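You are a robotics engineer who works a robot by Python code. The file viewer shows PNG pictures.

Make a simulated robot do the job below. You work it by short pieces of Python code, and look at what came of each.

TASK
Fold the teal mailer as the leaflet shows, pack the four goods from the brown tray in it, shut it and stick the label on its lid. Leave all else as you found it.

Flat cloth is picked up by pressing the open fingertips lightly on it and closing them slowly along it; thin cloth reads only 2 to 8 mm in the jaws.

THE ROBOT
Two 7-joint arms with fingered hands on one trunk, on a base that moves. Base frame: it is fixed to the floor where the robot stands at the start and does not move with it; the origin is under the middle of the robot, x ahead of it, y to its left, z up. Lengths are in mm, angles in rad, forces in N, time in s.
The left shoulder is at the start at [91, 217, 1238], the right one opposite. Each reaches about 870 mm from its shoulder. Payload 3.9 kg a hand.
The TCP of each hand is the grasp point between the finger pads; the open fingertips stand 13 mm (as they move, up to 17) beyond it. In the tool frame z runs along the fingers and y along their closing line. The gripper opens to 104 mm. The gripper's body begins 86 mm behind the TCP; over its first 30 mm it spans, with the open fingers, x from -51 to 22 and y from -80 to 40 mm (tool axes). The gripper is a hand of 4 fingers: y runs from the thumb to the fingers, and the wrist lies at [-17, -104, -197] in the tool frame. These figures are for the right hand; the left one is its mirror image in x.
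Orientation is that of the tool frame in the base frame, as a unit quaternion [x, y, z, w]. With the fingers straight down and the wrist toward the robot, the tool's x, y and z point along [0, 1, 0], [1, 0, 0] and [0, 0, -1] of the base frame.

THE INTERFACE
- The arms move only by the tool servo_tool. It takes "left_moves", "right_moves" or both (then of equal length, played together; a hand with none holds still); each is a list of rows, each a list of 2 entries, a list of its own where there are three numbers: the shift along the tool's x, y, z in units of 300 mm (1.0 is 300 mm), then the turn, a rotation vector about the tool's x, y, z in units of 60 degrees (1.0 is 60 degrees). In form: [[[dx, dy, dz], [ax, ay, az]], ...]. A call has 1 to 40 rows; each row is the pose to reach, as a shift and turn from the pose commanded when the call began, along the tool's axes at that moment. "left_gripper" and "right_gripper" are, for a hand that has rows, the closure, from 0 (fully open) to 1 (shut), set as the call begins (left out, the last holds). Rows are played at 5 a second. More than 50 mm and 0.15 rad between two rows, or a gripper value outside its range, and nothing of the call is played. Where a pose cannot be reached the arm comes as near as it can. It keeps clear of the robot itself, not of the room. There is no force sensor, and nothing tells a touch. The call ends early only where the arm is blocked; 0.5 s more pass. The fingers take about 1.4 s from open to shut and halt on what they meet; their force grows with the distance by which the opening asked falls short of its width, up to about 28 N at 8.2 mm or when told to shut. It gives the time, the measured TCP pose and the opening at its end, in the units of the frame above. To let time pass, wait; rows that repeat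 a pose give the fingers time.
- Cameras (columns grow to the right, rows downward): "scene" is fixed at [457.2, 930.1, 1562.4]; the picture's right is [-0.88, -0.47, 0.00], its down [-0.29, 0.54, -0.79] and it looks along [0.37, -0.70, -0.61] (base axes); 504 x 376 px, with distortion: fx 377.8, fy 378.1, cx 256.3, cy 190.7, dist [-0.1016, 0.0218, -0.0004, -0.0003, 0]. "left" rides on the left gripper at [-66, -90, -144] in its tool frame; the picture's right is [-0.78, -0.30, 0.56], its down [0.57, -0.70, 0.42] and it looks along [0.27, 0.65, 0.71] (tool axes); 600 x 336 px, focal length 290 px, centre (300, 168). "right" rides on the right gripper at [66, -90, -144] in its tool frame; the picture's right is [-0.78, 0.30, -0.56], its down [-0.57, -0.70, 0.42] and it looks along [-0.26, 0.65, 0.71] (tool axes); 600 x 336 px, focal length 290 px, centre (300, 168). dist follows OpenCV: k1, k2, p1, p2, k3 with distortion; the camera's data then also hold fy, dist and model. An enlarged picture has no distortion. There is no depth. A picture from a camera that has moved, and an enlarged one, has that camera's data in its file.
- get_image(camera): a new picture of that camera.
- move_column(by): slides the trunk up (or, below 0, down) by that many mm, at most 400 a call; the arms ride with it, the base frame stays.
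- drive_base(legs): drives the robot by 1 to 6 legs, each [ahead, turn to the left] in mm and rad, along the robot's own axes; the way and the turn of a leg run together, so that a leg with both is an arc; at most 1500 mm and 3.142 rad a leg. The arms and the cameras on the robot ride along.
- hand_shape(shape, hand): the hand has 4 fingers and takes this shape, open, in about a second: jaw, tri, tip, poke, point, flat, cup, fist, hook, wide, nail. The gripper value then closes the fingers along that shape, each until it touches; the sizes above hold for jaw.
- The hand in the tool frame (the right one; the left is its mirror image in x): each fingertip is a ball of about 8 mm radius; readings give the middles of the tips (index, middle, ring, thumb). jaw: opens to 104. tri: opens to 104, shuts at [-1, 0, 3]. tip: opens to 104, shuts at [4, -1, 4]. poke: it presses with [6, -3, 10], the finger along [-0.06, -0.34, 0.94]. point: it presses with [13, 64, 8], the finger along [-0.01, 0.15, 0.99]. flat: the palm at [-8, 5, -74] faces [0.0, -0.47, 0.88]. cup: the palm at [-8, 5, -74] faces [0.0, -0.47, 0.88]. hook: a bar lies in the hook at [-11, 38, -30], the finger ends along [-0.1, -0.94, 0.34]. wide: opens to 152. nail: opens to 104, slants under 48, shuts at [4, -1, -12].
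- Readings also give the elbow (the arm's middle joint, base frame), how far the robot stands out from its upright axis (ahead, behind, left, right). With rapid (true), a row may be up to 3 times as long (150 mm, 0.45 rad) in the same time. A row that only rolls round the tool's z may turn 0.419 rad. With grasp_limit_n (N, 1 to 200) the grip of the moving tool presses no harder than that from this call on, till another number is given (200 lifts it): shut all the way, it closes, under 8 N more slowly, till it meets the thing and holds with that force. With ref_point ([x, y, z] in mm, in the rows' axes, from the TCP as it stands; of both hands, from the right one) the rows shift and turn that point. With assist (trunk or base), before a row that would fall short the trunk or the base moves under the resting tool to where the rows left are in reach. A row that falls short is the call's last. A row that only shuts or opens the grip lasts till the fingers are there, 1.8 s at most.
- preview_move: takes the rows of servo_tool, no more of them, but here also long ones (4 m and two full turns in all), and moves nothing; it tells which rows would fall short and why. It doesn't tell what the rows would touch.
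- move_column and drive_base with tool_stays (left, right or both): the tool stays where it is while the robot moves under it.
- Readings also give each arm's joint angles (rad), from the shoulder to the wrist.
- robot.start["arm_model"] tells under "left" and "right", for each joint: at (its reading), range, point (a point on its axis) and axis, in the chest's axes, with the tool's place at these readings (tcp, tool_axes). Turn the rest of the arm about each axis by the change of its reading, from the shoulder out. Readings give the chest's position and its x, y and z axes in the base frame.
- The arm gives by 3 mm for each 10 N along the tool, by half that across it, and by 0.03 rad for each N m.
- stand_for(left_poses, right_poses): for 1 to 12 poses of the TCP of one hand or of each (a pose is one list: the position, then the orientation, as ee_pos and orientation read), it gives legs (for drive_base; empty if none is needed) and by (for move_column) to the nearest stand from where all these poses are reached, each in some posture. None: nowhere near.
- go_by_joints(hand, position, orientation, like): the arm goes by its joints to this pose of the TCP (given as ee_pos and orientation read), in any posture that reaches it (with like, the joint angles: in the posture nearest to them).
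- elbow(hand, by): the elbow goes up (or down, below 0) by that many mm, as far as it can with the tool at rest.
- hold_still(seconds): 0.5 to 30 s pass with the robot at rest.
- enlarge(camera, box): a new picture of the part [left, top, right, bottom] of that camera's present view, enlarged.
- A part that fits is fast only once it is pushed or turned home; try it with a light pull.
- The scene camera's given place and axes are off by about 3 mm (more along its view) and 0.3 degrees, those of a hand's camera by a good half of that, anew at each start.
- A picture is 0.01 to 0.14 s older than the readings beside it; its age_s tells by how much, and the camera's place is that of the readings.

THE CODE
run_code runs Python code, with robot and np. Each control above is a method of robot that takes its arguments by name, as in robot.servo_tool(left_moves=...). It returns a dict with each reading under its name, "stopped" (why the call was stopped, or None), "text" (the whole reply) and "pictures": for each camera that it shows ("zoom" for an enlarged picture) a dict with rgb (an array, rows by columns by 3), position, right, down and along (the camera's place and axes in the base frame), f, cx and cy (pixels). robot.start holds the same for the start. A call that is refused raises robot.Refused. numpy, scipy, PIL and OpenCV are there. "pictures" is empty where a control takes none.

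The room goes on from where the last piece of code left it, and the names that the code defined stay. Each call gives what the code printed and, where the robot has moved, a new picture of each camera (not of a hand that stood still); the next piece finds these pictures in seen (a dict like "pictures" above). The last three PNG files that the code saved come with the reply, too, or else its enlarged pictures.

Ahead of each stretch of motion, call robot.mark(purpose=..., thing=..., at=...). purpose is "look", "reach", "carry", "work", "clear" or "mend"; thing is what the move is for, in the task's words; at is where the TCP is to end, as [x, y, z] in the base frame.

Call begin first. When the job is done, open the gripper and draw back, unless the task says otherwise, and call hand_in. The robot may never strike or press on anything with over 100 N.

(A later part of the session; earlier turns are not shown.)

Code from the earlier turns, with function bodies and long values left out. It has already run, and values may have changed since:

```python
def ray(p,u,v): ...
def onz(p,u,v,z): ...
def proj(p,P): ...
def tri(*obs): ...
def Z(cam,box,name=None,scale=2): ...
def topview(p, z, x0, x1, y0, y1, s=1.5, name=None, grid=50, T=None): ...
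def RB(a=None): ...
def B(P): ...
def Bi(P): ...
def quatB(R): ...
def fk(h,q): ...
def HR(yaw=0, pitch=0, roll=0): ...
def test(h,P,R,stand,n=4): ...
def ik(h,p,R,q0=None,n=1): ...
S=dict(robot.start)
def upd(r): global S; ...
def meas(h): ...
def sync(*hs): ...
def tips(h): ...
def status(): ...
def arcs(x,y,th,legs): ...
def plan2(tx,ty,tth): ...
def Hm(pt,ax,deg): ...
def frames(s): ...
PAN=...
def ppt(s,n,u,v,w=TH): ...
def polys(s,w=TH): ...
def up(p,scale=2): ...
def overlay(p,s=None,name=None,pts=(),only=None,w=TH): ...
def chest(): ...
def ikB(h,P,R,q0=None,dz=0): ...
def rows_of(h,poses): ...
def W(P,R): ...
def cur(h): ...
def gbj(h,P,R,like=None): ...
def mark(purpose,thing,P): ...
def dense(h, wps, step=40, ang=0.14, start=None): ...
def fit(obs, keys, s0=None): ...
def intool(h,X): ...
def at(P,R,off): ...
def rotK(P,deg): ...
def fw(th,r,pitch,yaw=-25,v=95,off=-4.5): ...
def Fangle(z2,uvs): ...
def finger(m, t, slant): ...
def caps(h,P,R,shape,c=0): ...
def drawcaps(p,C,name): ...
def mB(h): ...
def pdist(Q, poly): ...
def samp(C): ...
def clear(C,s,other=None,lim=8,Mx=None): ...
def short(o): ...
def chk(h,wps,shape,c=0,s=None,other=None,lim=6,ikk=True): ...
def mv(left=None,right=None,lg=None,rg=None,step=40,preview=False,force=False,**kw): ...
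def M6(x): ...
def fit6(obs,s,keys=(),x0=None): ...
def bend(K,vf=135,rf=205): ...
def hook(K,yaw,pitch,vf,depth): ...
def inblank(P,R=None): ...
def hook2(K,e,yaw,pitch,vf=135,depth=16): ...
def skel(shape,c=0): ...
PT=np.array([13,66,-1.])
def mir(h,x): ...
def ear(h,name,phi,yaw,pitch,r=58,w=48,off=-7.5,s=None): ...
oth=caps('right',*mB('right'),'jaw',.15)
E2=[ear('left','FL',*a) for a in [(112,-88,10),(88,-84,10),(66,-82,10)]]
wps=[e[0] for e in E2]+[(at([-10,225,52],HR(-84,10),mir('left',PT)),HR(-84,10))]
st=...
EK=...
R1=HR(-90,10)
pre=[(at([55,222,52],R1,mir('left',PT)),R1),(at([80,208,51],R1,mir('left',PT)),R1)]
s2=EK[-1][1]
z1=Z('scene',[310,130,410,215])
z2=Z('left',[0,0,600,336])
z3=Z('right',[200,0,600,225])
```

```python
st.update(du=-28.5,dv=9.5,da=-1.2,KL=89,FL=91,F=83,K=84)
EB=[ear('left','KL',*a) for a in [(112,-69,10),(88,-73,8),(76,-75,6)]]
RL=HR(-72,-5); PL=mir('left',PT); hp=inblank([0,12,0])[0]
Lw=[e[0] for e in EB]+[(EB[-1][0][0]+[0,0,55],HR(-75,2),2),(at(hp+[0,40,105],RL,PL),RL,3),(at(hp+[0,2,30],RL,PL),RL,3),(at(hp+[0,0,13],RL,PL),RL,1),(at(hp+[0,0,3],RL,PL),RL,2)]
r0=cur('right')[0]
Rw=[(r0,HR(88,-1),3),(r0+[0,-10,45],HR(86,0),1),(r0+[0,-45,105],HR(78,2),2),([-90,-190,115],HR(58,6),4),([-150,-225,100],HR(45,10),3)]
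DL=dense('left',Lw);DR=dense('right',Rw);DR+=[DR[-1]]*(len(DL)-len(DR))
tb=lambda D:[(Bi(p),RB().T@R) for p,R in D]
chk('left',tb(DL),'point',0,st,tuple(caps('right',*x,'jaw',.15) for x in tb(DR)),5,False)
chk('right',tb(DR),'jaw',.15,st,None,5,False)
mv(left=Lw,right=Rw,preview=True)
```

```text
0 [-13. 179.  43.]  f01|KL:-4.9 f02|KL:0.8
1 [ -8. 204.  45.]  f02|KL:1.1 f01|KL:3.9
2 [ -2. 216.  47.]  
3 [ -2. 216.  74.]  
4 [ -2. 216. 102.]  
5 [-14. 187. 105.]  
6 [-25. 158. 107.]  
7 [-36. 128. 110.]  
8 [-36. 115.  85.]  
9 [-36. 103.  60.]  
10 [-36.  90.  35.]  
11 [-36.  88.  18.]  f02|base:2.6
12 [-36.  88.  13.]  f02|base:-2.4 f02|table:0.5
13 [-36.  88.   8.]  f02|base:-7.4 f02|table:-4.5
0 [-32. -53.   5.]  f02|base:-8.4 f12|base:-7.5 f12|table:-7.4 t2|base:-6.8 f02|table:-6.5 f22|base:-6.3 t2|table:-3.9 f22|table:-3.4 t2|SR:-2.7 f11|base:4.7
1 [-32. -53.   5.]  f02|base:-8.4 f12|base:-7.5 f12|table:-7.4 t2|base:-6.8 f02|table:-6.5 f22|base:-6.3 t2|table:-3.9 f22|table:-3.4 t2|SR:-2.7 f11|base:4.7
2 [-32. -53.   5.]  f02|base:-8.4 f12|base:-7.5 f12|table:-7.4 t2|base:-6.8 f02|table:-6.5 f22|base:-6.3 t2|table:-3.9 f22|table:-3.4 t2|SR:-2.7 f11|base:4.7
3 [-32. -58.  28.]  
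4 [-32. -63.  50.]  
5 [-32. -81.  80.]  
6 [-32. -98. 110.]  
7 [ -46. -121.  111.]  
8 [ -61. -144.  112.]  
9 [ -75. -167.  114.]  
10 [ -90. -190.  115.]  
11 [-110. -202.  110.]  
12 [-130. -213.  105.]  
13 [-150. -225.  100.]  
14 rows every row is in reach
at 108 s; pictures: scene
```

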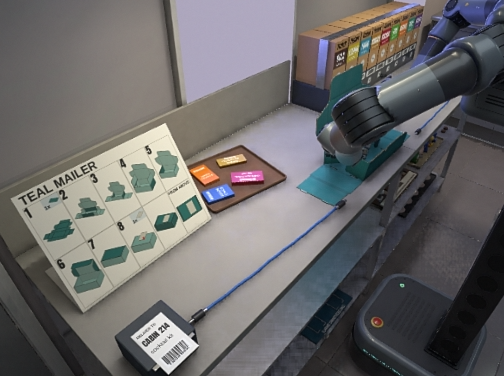

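```python
Lw[-1]=(at(hp+[0,0,1],RL,PL),RL,2)
mark('reach','teal mailer: front right ear, left index on the base',Rw[-1][0])
mv(left=Lw,right=Rw)
upd(robot.hand_shape(shape='point',hand='right')); status(); print(S['left_fingertips'],S['right_fingertips'])
z1=Z('scene',[310,110,420,215]);overlay(z1,st,'a.png');z2=Z('left',[0,0,600,336]);overlay(z2,st,'c.png',tips('left')[:1]);z3=Z('right',[0,0,600,336]);overlay(z3,st,'b.png');
```

```text
TEXT ["left joints allow a turn about the tool's z of: [3.491, -2.443]"]
t 114.0 stopped None base [261.1, -110.6, -0.226] chest [-447.73   57.63  508.6 ]
left point w 95.9 tcp [-36.69  87.66   9.9 ] meas-cmd [-0.46 -0.47  4.14] [-1.22 -0.12 -0.04] q [ 1.15  0.85 -2.05  1.85  0.28 -0.26  0.93] elb [-121.  431.  444.]
   tips [[-30.3, 24.2, 5.4], [-27.1, 93.9, 66.2], [-9.6, 102.3, 71.2], [-44.9, 51.7, 33.0]]
right point w 0.0 tcp [-150.43 -223.8   100.  ] meas-cmd [-0.43  1.2   0.  ] [ 0.01 -0.16 -0.  ] q [-0.89  1.52 -0.24  2.29  0.29  0.04  0.43] elb [-466. -448.  510.]
   tips [[-114.2, -169.8, 111.8], [-154.0, -243.0, 151.5], [-143.2, -260.4, 154.1], [-145.7, -189.8, 133.3]]
[[-13.5, 62.5, 0.4], [10.8, -6.7, -56.0], [30.0, -9.6, -60.9], [-19.0, 30.1, -25.1]] [[12.5, 64.9, -0.4], [-11.1, -6.8, -53.5], [-31.1, -11.0, -56.9], [20.6, 32.8, -28.0]]
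at 114 s; pictures: scene, right, left, a.png, c.png, b.png
```

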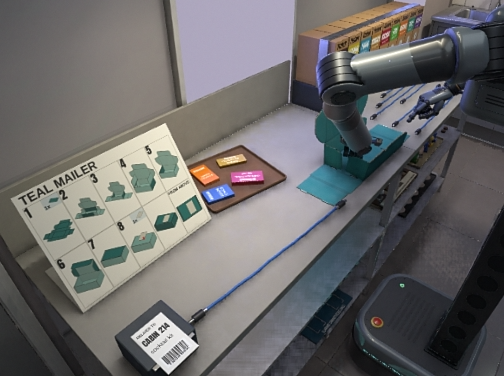

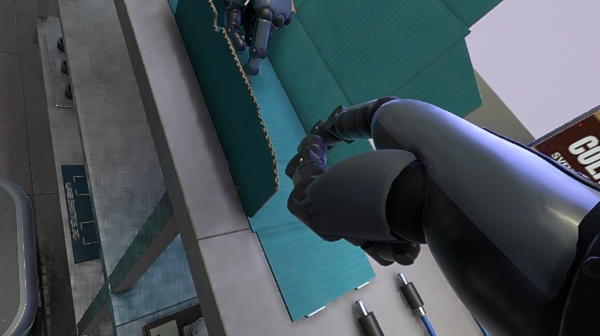

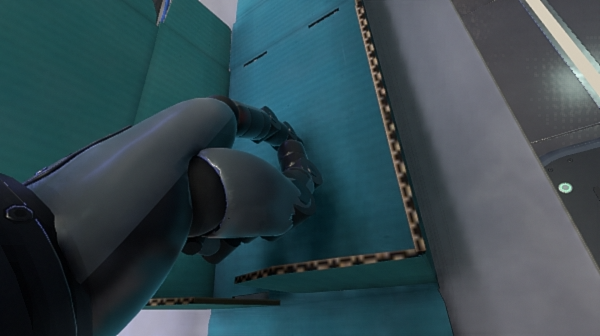

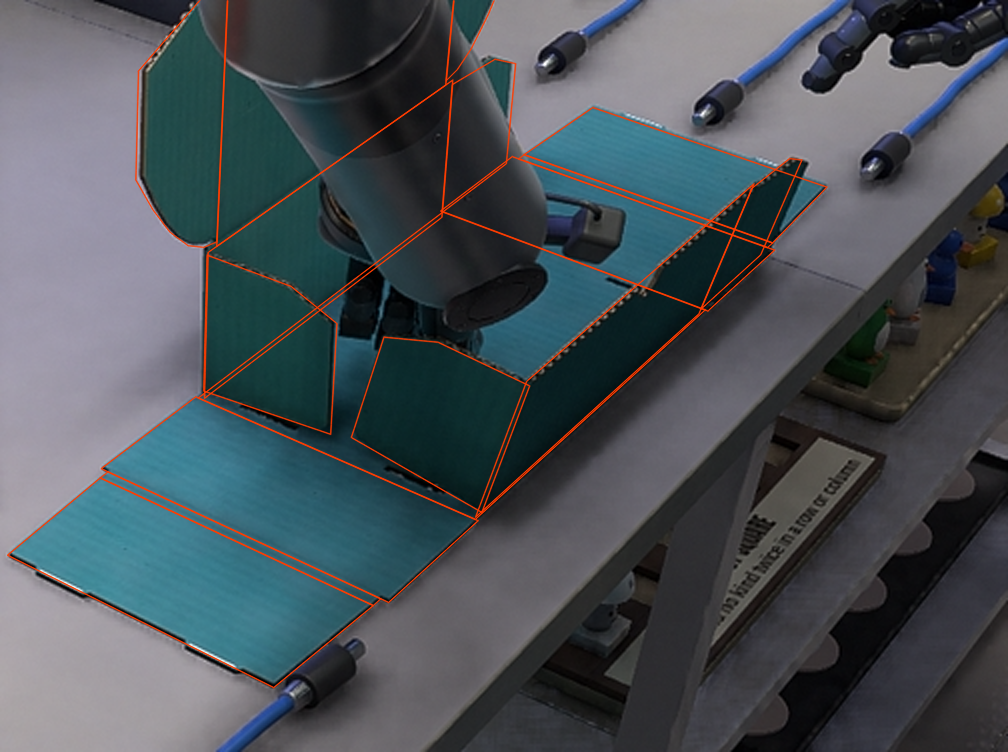

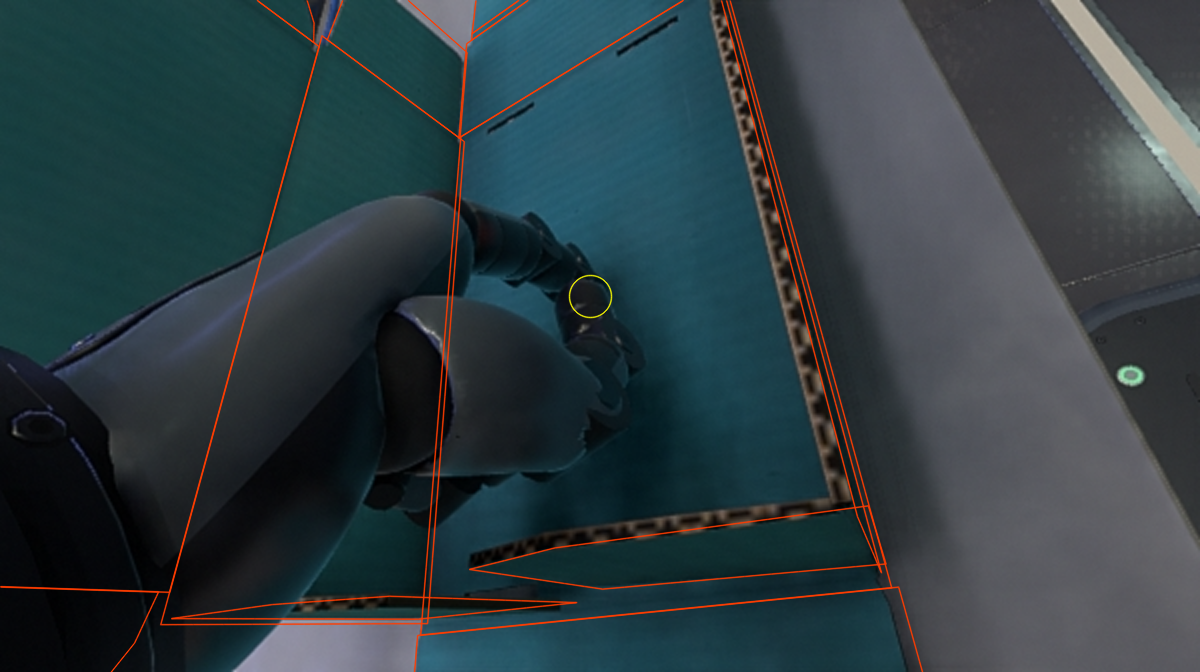

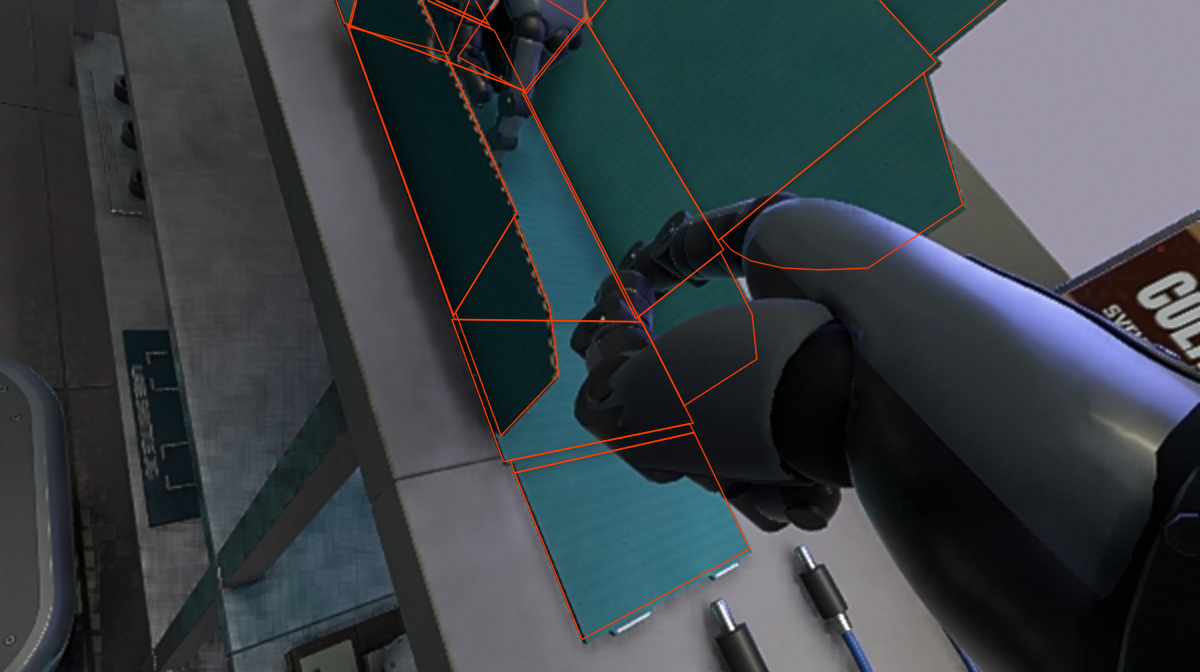

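```python
PR=mir('right',PT); oth=caps('left',*mB('left'),'point')
EF=[ear('right','FR',*a,w=50) for a in [(-14,45,10),(12,48,10),(38,55,10),(62,63,10),(85,72,10),(105,80,10),(122,86,10),(135,90,10),(112,88,10),(88,84,10),(66,82,10)]]
sF=dict(st,FR=90)
EK=[ear('right','KR',*a,s=sF,w=50) for a in [(-14,92,10),(12,88,10),(38,82,10),(62,77,10),(85,73,10),(105,70,10),(122,67,10),(137,65,10),(112,69,10),(88,73,10),(68,77,10)]]
R1=HR(88,10); pre=[(at(inblank([20,-213,53])[0],R1,PR),R1),(at(inblank([80,-213,53])[0],R1,PR),R1),(at(inblank([104,-199,52])[0],R1,PR),R1)]
w1=[(EF[0][0][0]+[0,0,52],EF[0][0][1])]+[e[0] for e in EF]; w2=pre+[e[0] for e in EK]
chk('right',w1+w2,'point',0,[st]+[e[1] for e in EF]+[sF]*3+[e[1] for e in EK],oth,3)
mv(right=w1+w2,step=34,preview=True)
```

```text
0 [-174. -215.   88.] ik0.0 q[-0.9, 1.5, -0.3, 2.3, 0.2, 0.0, 0.4] 
1 [-174. -215.   36.] ik0.0 q[-0.7, 1.4, -0.5, 2.2, 0.2, 0.0, 0.3] f01|FR:-0.7 f02|FR:0.1
2 [-145. -222.   39.] ik0.0 q[-0.5, 1.5, -0.6, 2.1, 0.3, 0.1, 0.4] f02|FR:0.1 f01|FR:0.8
3 [-113. -219.   42.] ik0.0 q[-0.1, 1.5, -1.0, 2.0, 0.2, 0.2, 0.5] f02|FR:0.1 f01|FR:1.9
4 [ -86. -207.   44.] ik0.0 q[0.3, 1.5, -1.3, 1.9, -0.1, 0.3, 0.8] f02|FR:0.1 f01|FR:2.8
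5 [ -65. -188.   46.] ik0.0 q[0.5, 1.5, -1.5, 1.8, -0.3, 0.4, 0.9] f02|FR:0.1
6 [ -54. -168.   46.] ik0.0 q[0.6, 1.4, -1.6, 1.7, -0.4, 0.5, 1.0] f02|FR:0.1
7 [ -51. -150.   45.] ik0.0 q[0.7, 1.3, -1.6, 1.7, -0.4, 0.6, 1.0] f02|FR:0.1
8 [ -53. -138.   44.] ik0.0 q[0.7, 1.3, -1.6, 1.7, -0.5, 0.6, 1.0] f02|FR:0.1
9 [ -46. -160.   46.] ik0.0 q[0.7, 1.3, -1.6, 1.6, -0.4, 0.6, 1.0] f02|FR:0.1
10 [ -50. -185.   46.] ik0.0 q[0.7, 1.4, -1.6, 1.6, -0.4, 0.6, 1.0] f02|FR:0.1
11 [ -61. -206.   45.] ik0.0 q[0.6, 1.4, -1.5, 1.7, -0.3, 0.6, 0.9] f02|FR:0.1 f01|FR:2.7
12 [  -2. -269.   41.] ik0.0 q[0.7, 1.3, -1.6, 1.3, -0.3, 1.0, 0.9] 
13 [  58. -270.   41.] ik0.0 q[0.8, 1.1, -1.6, 1.0, -0.3, 1.1, 0.9] 
14 [  82. -257.   40.] ik0.0 q[0.8, 1.0, -1.6, 0.8, -0.3, 1.1, 0.9] 
15 [  87. -229.   36.] ik0.0 q[0.9, 0.9, -1.6, 0.8, -0.3, 1.1, 0.9] f01|KR:-3.9 f02|KR:-2.4
16 [  57. -234.   39.] ik0.0 q[0.8, 1.1, -1.6, 1.1, -0.3, 1.0, 0.9] f01|KR:-2.0 f02|KR:-0.5
17 [  25. -227.   42.] ik0.0 q[0.7, 1.2, -1.6, 1.3, -0.3, 0.8, 1.0] f01|KR:-0.0 f02|KR:0.1
18 [   1. -210.   44.] ik0.0 q[0.7, 1.3, -1.5, 1.5, -0.3, 0.7, 1.0] f02|KR:0.1 f01|KR:1.7
19 [ -13. -189.   45.] ik0.0 q[0.6, 1.3, -1.5, 1.6, -0.3, 0.5, 1.0] f02|KR:0.1
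20 [ -17. -168.   45.] ik0.0 q[0.6, 1.3, -1.5, 1.7, -0.3, 0.4, 1.1] f02|KR:0.1
21 [ -16. -151.   44.] ik0.0 q[0.6, 1.3, -1.5, 1.7, -0.3, 0.3, 1.1] f02|KR:0.1
22 [ -10. -137.   44.] ik0.0 q[0.6, 1.3, -1.5, 1.8, -0.3, 0.3, 1.1] f02|KR:0.1
23 [ -17. -161.   45.] ik0.0 q[0.6, 1.3, -1.5, 1.7, -0.3, 0.4, 1.1] f02|KR:0.1
24 [ -13. -186.   45.] ik0.0 q[0.6, 1.3, -1.5, 1.6, -0.3, 0.5, 1.0] f02|KR:0.1
25 [  -2. -205.   44.] ik0.0 q[0.7, 1.3, -1.6, 1.5, -0.3, 0.6, 1.0] f02|KR:0.1 f01|KR:2.2
31 rows every row is in reach
at 114 s; pictures: scene
```

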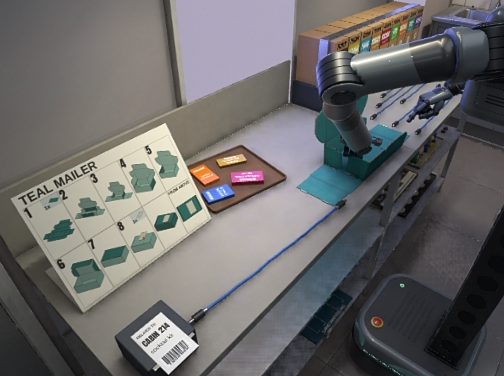

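```python
mark('work','teal mailer: fold the front right ear in',EF[7][0][0])
mv(right=w1+pre[:1],left=[(at(hp+[0,0,-1.5],RL,PL),RL)],step=34); status()
z1=Z('scene',[310,110,420,215]);overlay(z1,sF,'a.png');z2=Z('left',[200,0,500,170]);overlay(z2,sF,'c.png',tips('left')[:1]);z3=Z('right',[0,0,600,336]);overlay(z3,sF,'b.png');
```

```text
TEXT ["left joints allow a turn about the tool's z of: [3.491, -2.443]"]
t 118.8 stopped None base [261.1, -110.6, -0.226] chest [-447.89   58.41  510.1 ]
left point w 0.3 tcp [-35.87  85.28   9.5 ] meas-cmd [ 0.36 -2.85  6.24] [-1.66 -0.24  0.08] q [ 1.14  0.85 -2.04  1.85  0.28 -0.26  0.93] elb [-123.  430.  444.]
   tips [[-29.4, 21.8, 5.5], [-26.4, 92.0, 65.7], [-8.9, 100.4, 70.7], [-44.0, 49.5, 32.9]]
right point w 96.0 tcp [   0.44 -269.19   40.5 ] meas-cmd [ 2.67 -0.08 -0.05] [-0.15 -0.29  0.12] q [ 0.74  1.28 -1.61  1.26 -0.31  0.95  0.86] elb [-247. -420.  447.]
   tips [[-10.3, -206.7, 51.1], [11.2, -286.8, 94.9], [30.0, -290.1, 98.8], [-18.6, -243.3, 71.6]]
at 119 s; pictures: scene, right, left, a.png, c.png, b.png
```

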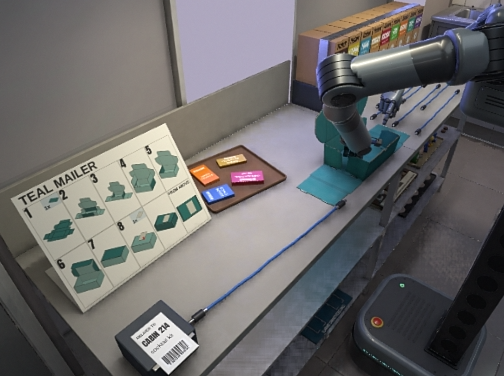

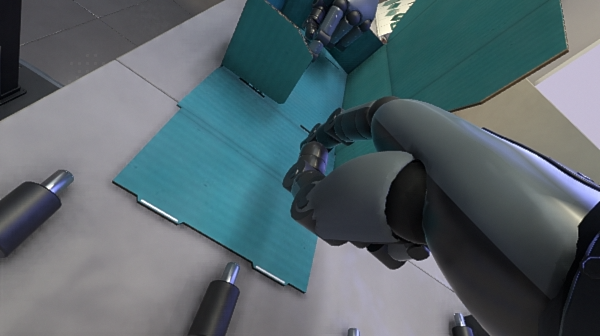

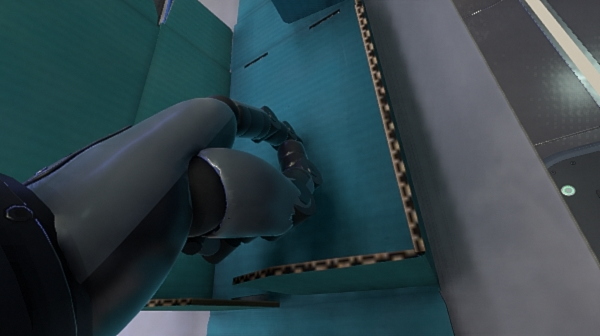

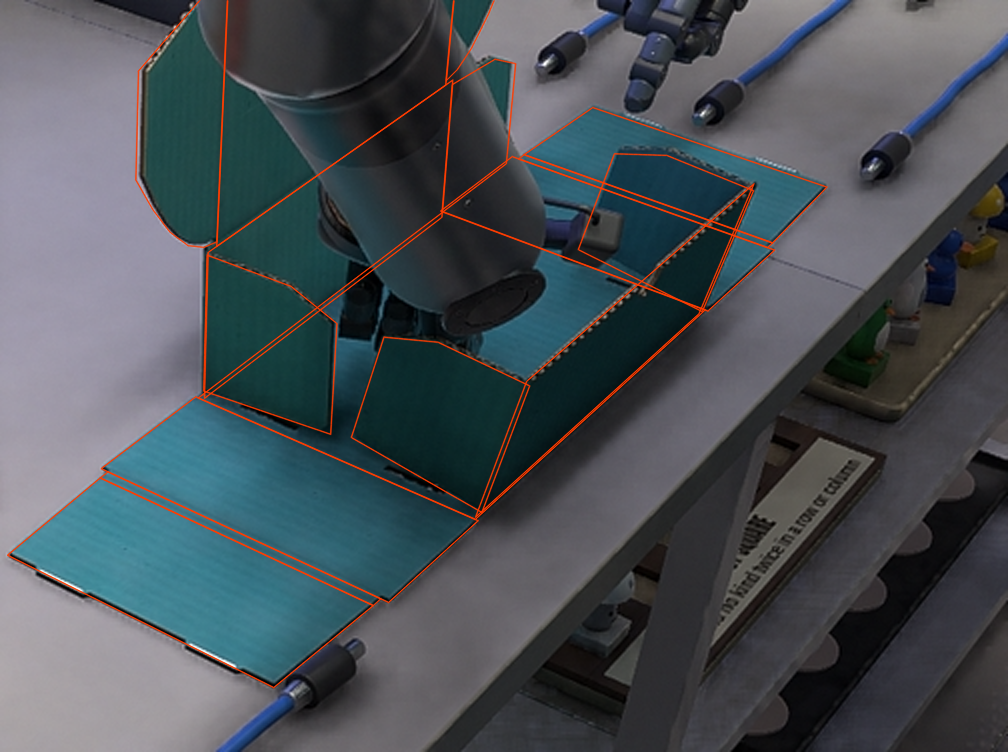

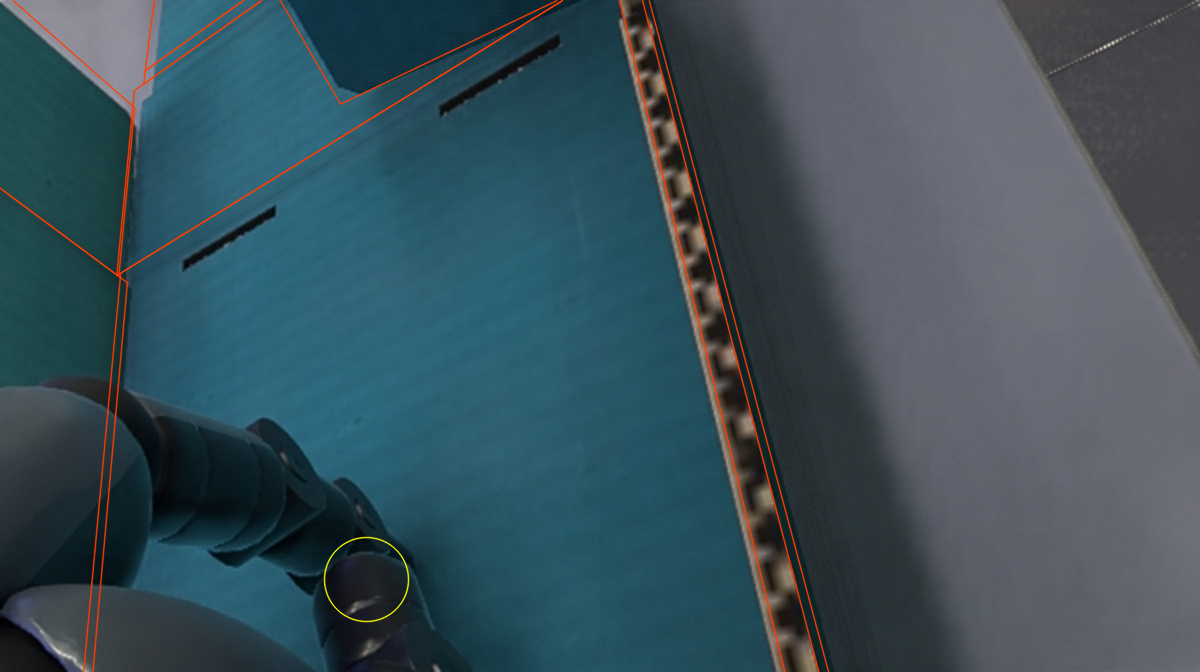

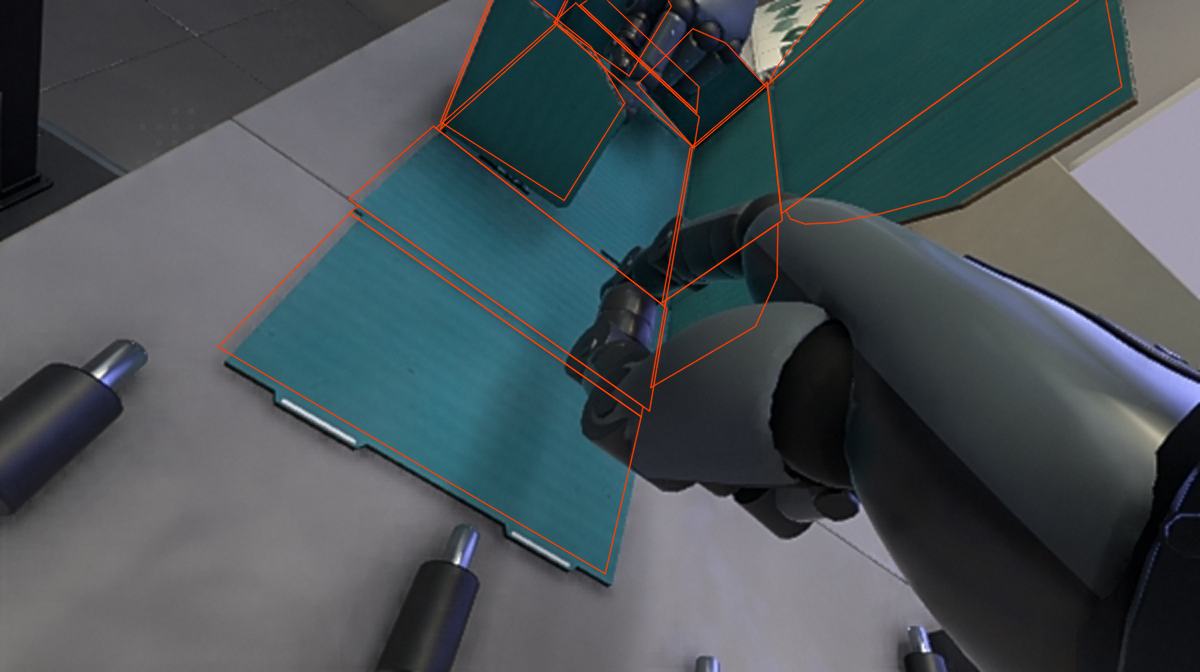

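```python
w2=[(P+[0,-2.5,0],R) for P,R in pre[1:]]+[(e[0][0]+[0,-1,0],e[0][1]) for e in EK]
mark('work','teal mailer: fold the back right ear in',EK[7][0][0])
mv(right=w2,step=34); status(); st.update(FR=89,KR=90)
z1=Z('scene',[310,110,420,215]);overlay(z1,st,'a.png');z2=Z('left',[200,0,500,170]);overlay(z2,st,'c.png',tips('left')[:1]);z3=Z('right',[0,0,600,336]);overlay(z3,st,'b.png');
```

```text
t 122.1 stopped None base [261.1, -110.6, -0.226] chest [-448.5    57.87  510.6 ]
left point w 96.0 tcp [-35.89  84.86   9.5 ] meas-cmd [ 0.34 -3.27  6.24] [-1.66 -0.25  0.19] q [ 1.13  0.84 -2.03  1.83  0.27 -0.25  0.93] elb [-125.  427.  443.]
   tips [[-28.5, 22.0, 6.5], [-26.4, 91.6, 65.7], [-9.0, 100.1, 70.7], [-44.0, 49.0, 32.9]]
right point w 96.0 tcp [  -2.4  -208.23   43.7 ] meas-cmd [-0.48 -1.94 -0.35] [-0.36 -0.13  0.16] q [ 0.69  1.31 -1.56  1.51 -0.29  0.63  0.99] elb [-256. -429.  453.]
   tips [[-1.0, -144.8, 54.1], [4.9, -227.4, 98.1], [22.7, -234.2, 102.0], [-16.1, -179.1, 74.7]]
at 122 s; pictures: scene, right, left, a.png, c.png, b.png
```

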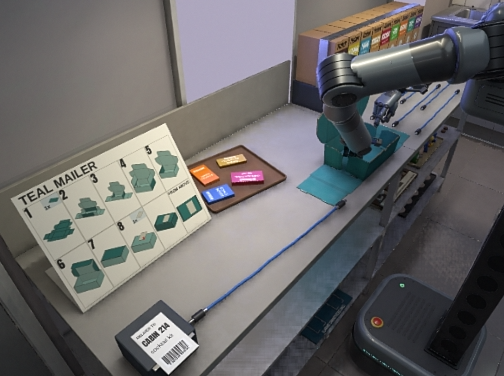

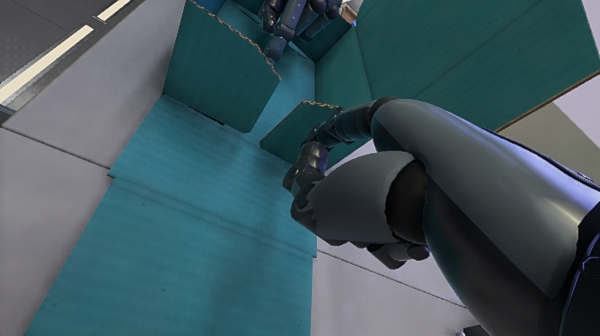

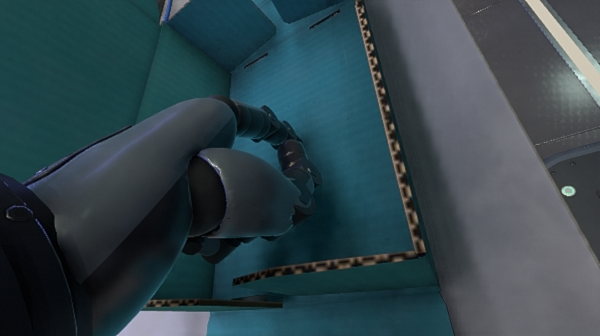

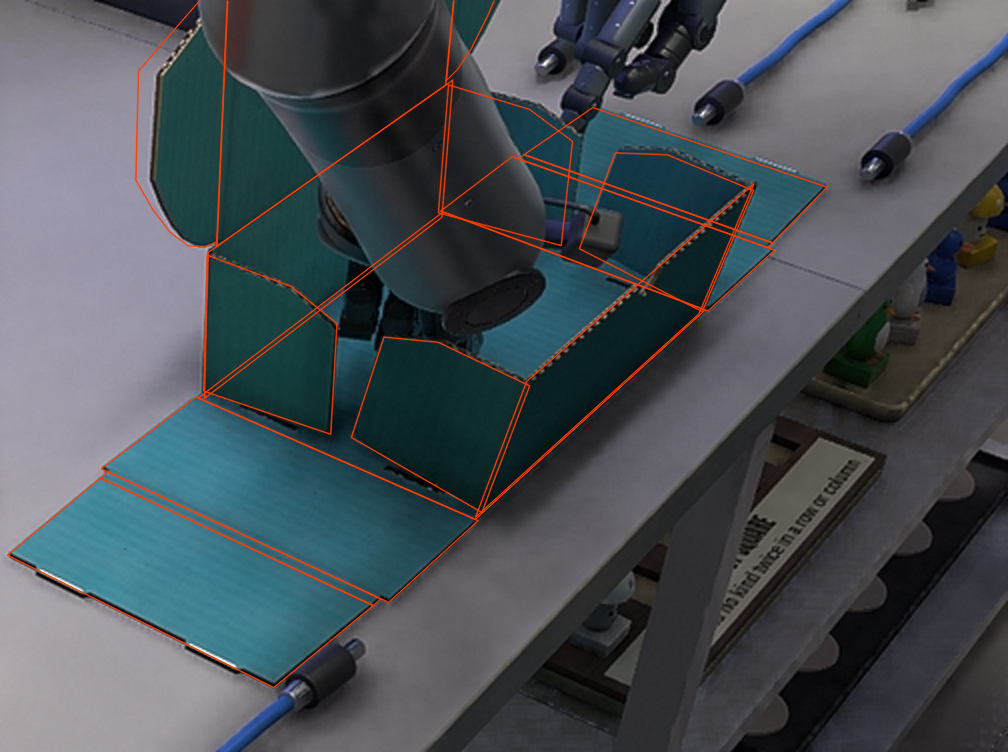

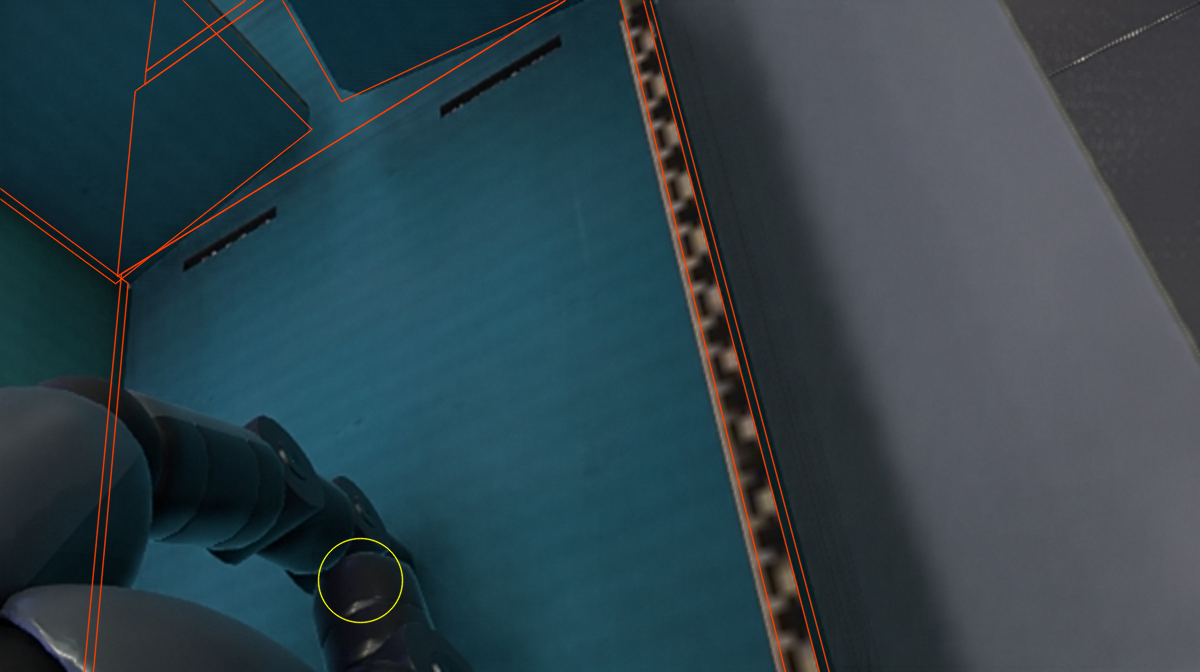

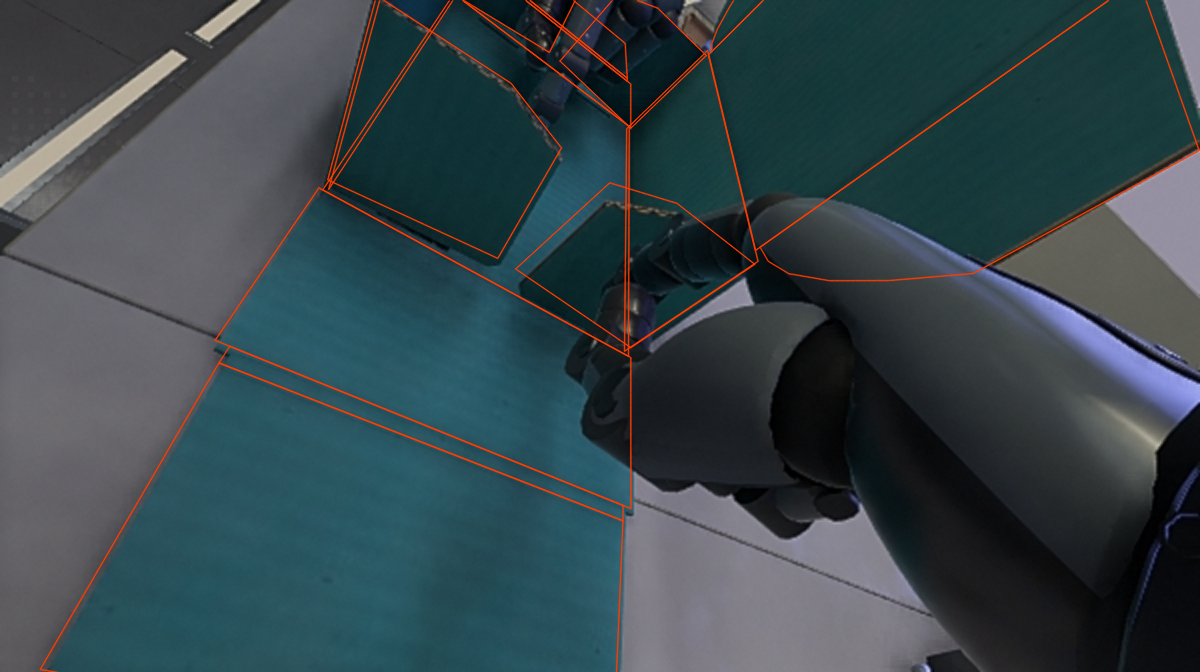

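```python
print(st)
status()
import inspect
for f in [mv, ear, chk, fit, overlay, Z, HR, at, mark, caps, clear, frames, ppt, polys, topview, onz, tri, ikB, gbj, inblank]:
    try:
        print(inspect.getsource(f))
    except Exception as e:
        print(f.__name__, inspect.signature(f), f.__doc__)
print(PAN)
```

```text
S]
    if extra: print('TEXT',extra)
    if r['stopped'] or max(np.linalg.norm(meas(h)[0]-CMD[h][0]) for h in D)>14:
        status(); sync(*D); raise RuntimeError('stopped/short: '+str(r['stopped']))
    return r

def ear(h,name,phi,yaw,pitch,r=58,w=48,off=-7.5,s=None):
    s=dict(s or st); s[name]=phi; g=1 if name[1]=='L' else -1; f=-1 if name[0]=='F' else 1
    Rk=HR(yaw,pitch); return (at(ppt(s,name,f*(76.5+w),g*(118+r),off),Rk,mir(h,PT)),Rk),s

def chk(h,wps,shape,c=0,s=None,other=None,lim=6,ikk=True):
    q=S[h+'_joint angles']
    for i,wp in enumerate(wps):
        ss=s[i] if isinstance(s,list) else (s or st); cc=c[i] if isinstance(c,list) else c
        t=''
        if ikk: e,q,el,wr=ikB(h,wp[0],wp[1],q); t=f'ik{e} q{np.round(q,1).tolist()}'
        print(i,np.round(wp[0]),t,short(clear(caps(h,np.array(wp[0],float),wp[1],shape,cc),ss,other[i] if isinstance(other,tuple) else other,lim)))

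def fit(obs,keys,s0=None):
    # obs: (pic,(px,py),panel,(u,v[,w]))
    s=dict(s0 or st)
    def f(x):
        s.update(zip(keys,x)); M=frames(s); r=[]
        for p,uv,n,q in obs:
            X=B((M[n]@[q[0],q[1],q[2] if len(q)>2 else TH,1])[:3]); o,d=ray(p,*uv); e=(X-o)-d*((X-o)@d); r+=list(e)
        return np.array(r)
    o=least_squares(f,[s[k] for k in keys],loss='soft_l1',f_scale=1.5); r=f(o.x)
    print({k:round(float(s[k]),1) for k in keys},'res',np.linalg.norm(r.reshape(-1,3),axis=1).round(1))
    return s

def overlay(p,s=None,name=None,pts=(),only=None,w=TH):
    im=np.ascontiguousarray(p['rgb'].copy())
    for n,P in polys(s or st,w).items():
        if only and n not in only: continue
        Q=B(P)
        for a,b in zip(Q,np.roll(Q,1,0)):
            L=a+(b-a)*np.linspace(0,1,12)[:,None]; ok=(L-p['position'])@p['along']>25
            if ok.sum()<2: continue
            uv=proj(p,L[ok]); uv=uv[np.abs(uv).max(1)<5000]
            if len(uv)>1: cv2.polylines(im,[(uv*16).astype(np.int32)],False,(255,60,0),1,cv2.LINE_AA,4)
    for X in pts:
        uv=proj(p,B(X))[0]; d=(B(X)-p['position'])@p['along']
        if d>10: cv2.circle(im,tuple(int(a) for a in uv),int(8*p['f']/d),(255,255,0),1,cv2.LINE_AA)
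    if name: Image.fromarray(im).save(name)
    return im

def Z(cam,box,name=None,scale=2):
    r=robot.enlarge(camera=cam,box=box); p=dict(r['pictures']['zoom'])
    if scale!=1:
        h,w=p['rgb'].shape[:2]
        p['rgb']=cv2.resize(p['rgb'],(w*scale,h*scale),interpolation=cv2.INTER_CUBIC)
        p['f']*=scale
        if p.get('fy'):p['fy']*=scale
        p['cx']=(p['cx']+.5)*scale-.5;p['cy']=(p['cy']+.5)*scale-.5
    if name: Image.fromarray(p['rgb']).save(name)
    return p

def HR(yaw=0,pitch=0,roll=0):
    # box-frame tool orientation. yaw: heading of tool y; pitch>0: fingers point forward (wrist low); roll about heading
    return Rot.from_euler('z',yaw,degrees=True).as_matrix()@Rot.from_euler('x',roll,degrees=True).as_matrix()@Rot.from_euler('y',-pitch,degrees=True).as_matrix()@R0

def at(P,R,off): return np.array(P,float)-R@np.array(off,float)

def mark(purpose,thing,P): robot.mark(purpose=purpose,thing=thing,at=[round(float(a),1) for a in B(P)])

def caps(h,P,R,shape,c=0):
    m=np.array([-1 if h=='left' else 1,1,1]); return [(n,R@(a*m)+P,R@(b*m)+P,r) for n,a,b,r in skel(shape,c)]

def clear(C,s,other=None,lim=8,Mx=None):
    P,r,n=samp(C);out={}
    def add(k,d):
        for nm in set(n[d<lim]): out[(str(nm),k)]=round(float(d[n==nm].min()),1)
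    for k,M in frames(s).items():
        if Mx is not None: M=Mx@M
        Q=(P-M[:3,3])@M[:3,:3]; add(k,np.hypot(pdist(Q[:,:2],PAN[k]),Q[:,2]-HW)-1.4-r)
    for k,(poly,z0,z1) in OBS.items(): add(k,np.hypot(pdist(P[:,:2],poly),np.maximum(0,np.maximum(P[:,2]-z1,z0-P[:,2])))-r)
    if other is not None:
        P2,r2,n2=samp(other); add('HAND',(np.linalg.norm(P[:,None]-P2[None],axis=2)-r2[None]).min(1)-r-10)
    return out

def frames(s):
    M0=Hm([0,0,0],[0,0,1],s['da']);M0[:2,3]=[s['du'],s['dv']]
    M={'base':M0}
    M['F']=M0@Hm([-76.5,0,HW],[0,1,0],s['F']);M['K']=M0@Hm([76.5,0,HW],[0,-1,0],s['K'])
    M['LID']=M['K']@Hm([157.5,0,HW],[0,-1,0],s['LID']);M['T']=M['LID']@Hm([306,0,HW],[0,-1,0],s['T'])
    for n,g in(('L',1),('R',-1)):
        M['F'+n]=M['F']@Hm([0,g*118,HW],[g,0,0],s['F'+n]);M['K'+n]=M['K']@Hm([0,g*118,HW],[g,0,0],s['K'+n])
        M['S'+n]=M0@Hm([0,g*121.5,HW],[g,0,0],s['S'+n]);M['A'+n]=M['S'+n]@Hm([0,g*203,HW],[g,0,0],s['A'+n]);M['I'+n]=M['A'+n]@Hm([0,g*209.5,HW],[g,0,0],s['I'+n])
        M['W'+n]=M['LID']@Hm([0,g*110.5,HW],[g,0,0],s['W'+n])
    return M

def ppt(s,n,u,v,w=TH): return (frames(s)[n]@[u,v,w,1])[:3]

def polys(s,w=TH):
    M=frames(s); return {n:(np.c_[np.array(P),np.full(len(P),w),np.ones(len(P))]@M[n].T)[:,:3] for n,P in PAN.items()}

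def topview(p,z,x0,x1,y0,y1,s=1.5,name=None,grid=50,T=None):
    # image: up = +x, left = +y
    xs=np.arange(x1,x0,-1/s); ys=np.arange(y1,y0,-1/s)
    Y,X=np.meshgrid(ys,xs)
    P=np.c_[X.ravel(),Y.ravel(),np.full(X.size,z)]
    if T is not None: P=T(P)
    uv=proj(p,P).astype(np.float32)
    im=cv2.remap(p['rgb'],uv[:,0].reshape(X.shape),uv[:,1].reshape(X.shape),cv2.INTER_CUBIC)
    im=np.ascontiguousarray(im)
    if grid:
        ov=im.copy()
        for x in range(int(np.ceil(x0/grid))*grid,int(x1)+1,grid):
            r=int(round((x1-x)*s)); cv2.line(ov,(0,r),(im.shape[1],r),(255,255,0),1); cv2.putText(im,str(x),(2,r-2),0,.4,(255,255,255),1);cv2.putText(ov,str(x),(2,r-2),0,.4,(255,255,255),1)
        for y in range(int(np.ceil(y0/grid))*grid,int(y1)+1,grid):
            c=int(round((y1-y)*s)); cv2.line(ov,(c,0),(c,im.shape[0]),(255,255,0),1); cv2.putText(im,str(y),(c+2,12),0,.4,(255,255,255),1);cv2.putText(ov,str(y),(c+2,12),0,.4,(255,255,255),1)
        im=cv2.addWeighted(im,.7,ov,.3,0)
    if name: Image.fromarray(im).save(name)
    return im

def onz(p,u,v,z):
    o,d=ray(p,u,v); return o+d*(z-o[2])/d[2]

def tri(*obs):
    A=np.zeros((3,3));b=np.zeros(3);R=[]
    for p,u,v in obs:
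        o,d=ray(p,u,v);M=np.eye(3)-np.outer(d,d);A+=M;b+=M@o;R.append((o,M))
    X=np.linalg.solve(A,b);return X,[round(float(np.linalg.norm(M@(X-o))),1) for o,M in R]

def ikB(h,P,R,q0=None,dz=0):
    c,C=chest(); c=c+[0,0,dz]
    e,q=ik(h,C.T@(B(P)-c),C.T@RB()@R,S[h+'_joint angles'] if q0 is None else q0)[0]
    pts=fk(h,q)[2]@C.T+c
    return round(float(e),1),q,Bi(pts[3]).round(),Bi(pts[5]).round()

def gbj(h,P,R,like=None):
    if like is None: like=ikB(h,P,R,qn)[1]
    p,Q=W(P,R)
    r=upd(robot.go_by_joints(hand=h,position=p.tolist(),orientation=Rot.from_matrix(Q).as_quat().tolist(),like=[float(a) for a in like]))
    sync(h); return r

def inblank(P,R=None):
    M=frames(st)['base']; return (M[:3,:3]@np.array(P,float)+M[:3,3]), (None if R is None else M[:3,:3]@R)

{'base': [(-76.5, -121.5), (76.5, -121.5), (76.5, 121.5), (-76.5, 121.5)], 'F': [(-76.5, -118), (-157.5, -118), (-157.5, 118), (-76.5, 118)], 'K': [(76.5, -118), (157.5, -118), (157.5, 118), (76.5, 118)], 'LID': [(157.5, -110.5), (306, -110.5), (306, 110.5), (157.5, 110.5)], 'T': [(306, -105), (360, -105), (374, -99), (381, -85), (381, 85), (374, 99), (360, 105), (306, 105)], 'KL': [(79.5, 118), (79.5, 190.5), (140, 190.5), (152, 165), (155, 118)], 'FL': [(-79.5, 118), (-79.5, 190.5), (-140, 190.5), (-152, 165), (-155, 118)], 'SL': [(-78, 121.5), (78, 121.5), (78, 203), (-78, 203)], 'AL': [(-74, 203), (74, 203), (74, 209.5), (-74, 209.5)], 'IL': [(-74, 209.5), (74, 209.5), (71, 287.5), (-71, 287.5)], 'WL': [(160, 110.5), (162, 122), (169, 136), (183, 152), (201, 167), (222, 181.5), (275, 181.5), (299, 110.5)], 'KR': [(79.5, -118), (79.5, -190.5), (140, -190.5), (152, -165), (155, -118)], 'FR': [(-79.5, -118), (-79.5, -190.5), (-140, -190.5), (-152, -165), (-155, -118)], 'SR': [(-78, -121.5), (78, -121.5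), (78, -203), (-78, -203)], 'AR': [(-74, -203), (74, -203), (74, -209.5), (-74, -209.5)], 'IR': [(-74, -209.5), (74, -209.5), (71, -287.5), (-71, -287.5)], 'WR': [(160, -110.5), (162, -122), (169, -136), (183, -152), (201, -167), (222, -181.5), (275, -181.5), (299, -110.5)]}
at 122 s; pictures: none, as the robot has not moved
```

```python
print(st)
status()
ps=Z('scene',[230,80,430,230],None,1)
pr=Z('right',[0,0,600,336],None,1); pl=Z('left',[0,0,600,336],None,1)
print(ps['rgb'].shape,pr['rgb'].shape)
overlay(ps,st,'a.png');overlay(pr,st,'b.png');overlay(pl,st,'c.png');
```

```text
{'F': 83, 'K': 84, 'FL': 91, 'FR': 89, 'KL': 89, 'KR': 90, 'SL': 0, 'SR': 0, 'AL': 0, 'AR': 0, 'IL': 0, 'IR': 0, 'LID': 1, 'WL': 0, 'WR': 0, 'T': 0, 'du': -28.5, 'dv': 9.5, 'da': -1.2}
t 122.1 stopped None base [261.1, -110.6, -0.226] chest [-448.5    57.87  510.6 ]
left point w 96.0 tcp [-35.89  84.86   9.5 ] meas-cmd [ 0.34 -3.27  6.24] [-1.66 -0.25  0.19] q [ 1.13  0.84 -2.03  1.83  0.27 -0.25  0.93] elb [-125.  427.  443.]
   tips [[-28.5, 22.0, 6.5], [-26.4, 91.6, 65.7], [-9.0, 100.1, 70.7], [-44.0, 49.0, 32.9]]
right point w 96.0 tcp [  -2.4  -208.23   43.7 ] meas-cmd [-0.48 -1.94 -0.35] [-0.36 -0.13  0.16] q [ 0.69  1.31 -1.56  1.51 -0.29  0.63  0.99] elb [-256. -429.  453.]
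   tips [[-1.0, -144.8, 54.1], [4.9, -227.4, 98.1], [22.7, -234.2, 102.0], [-16.1, -179.1, 74.7]]
(376, 504, 3) (336, 600, 3)
at 122 s; pictures: a.png, b.png, c.png
```

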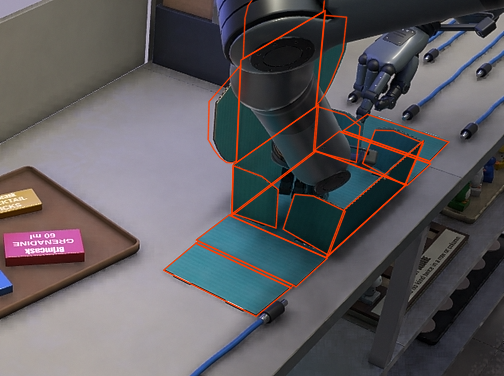

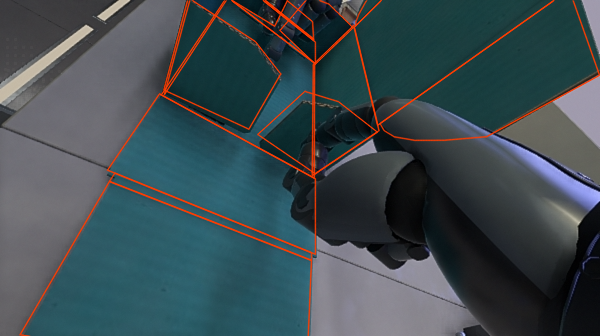

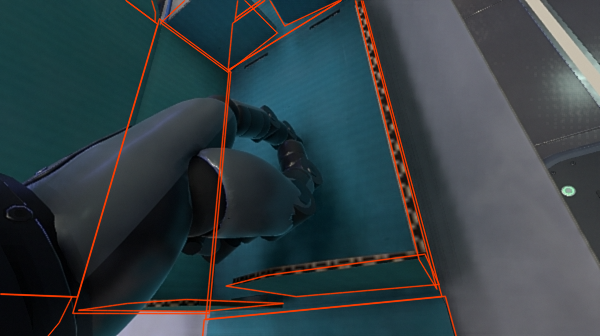

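```python
a=Z('right',[150,0,400,190],'a.png',2)
b=Z('left',[150,0,400,140],'b.png',2)
c=Z('scene',[330,105,400,165],'c.png',2)
print(a['rgb'].shape,b['rgb'].shape,c['rgb'].shape)
```

```text
(672, 1200, 3) (672, 1200, 3) (752, 1008, 3)
at 122 s; pictures: a.png, b.png, c.png
```

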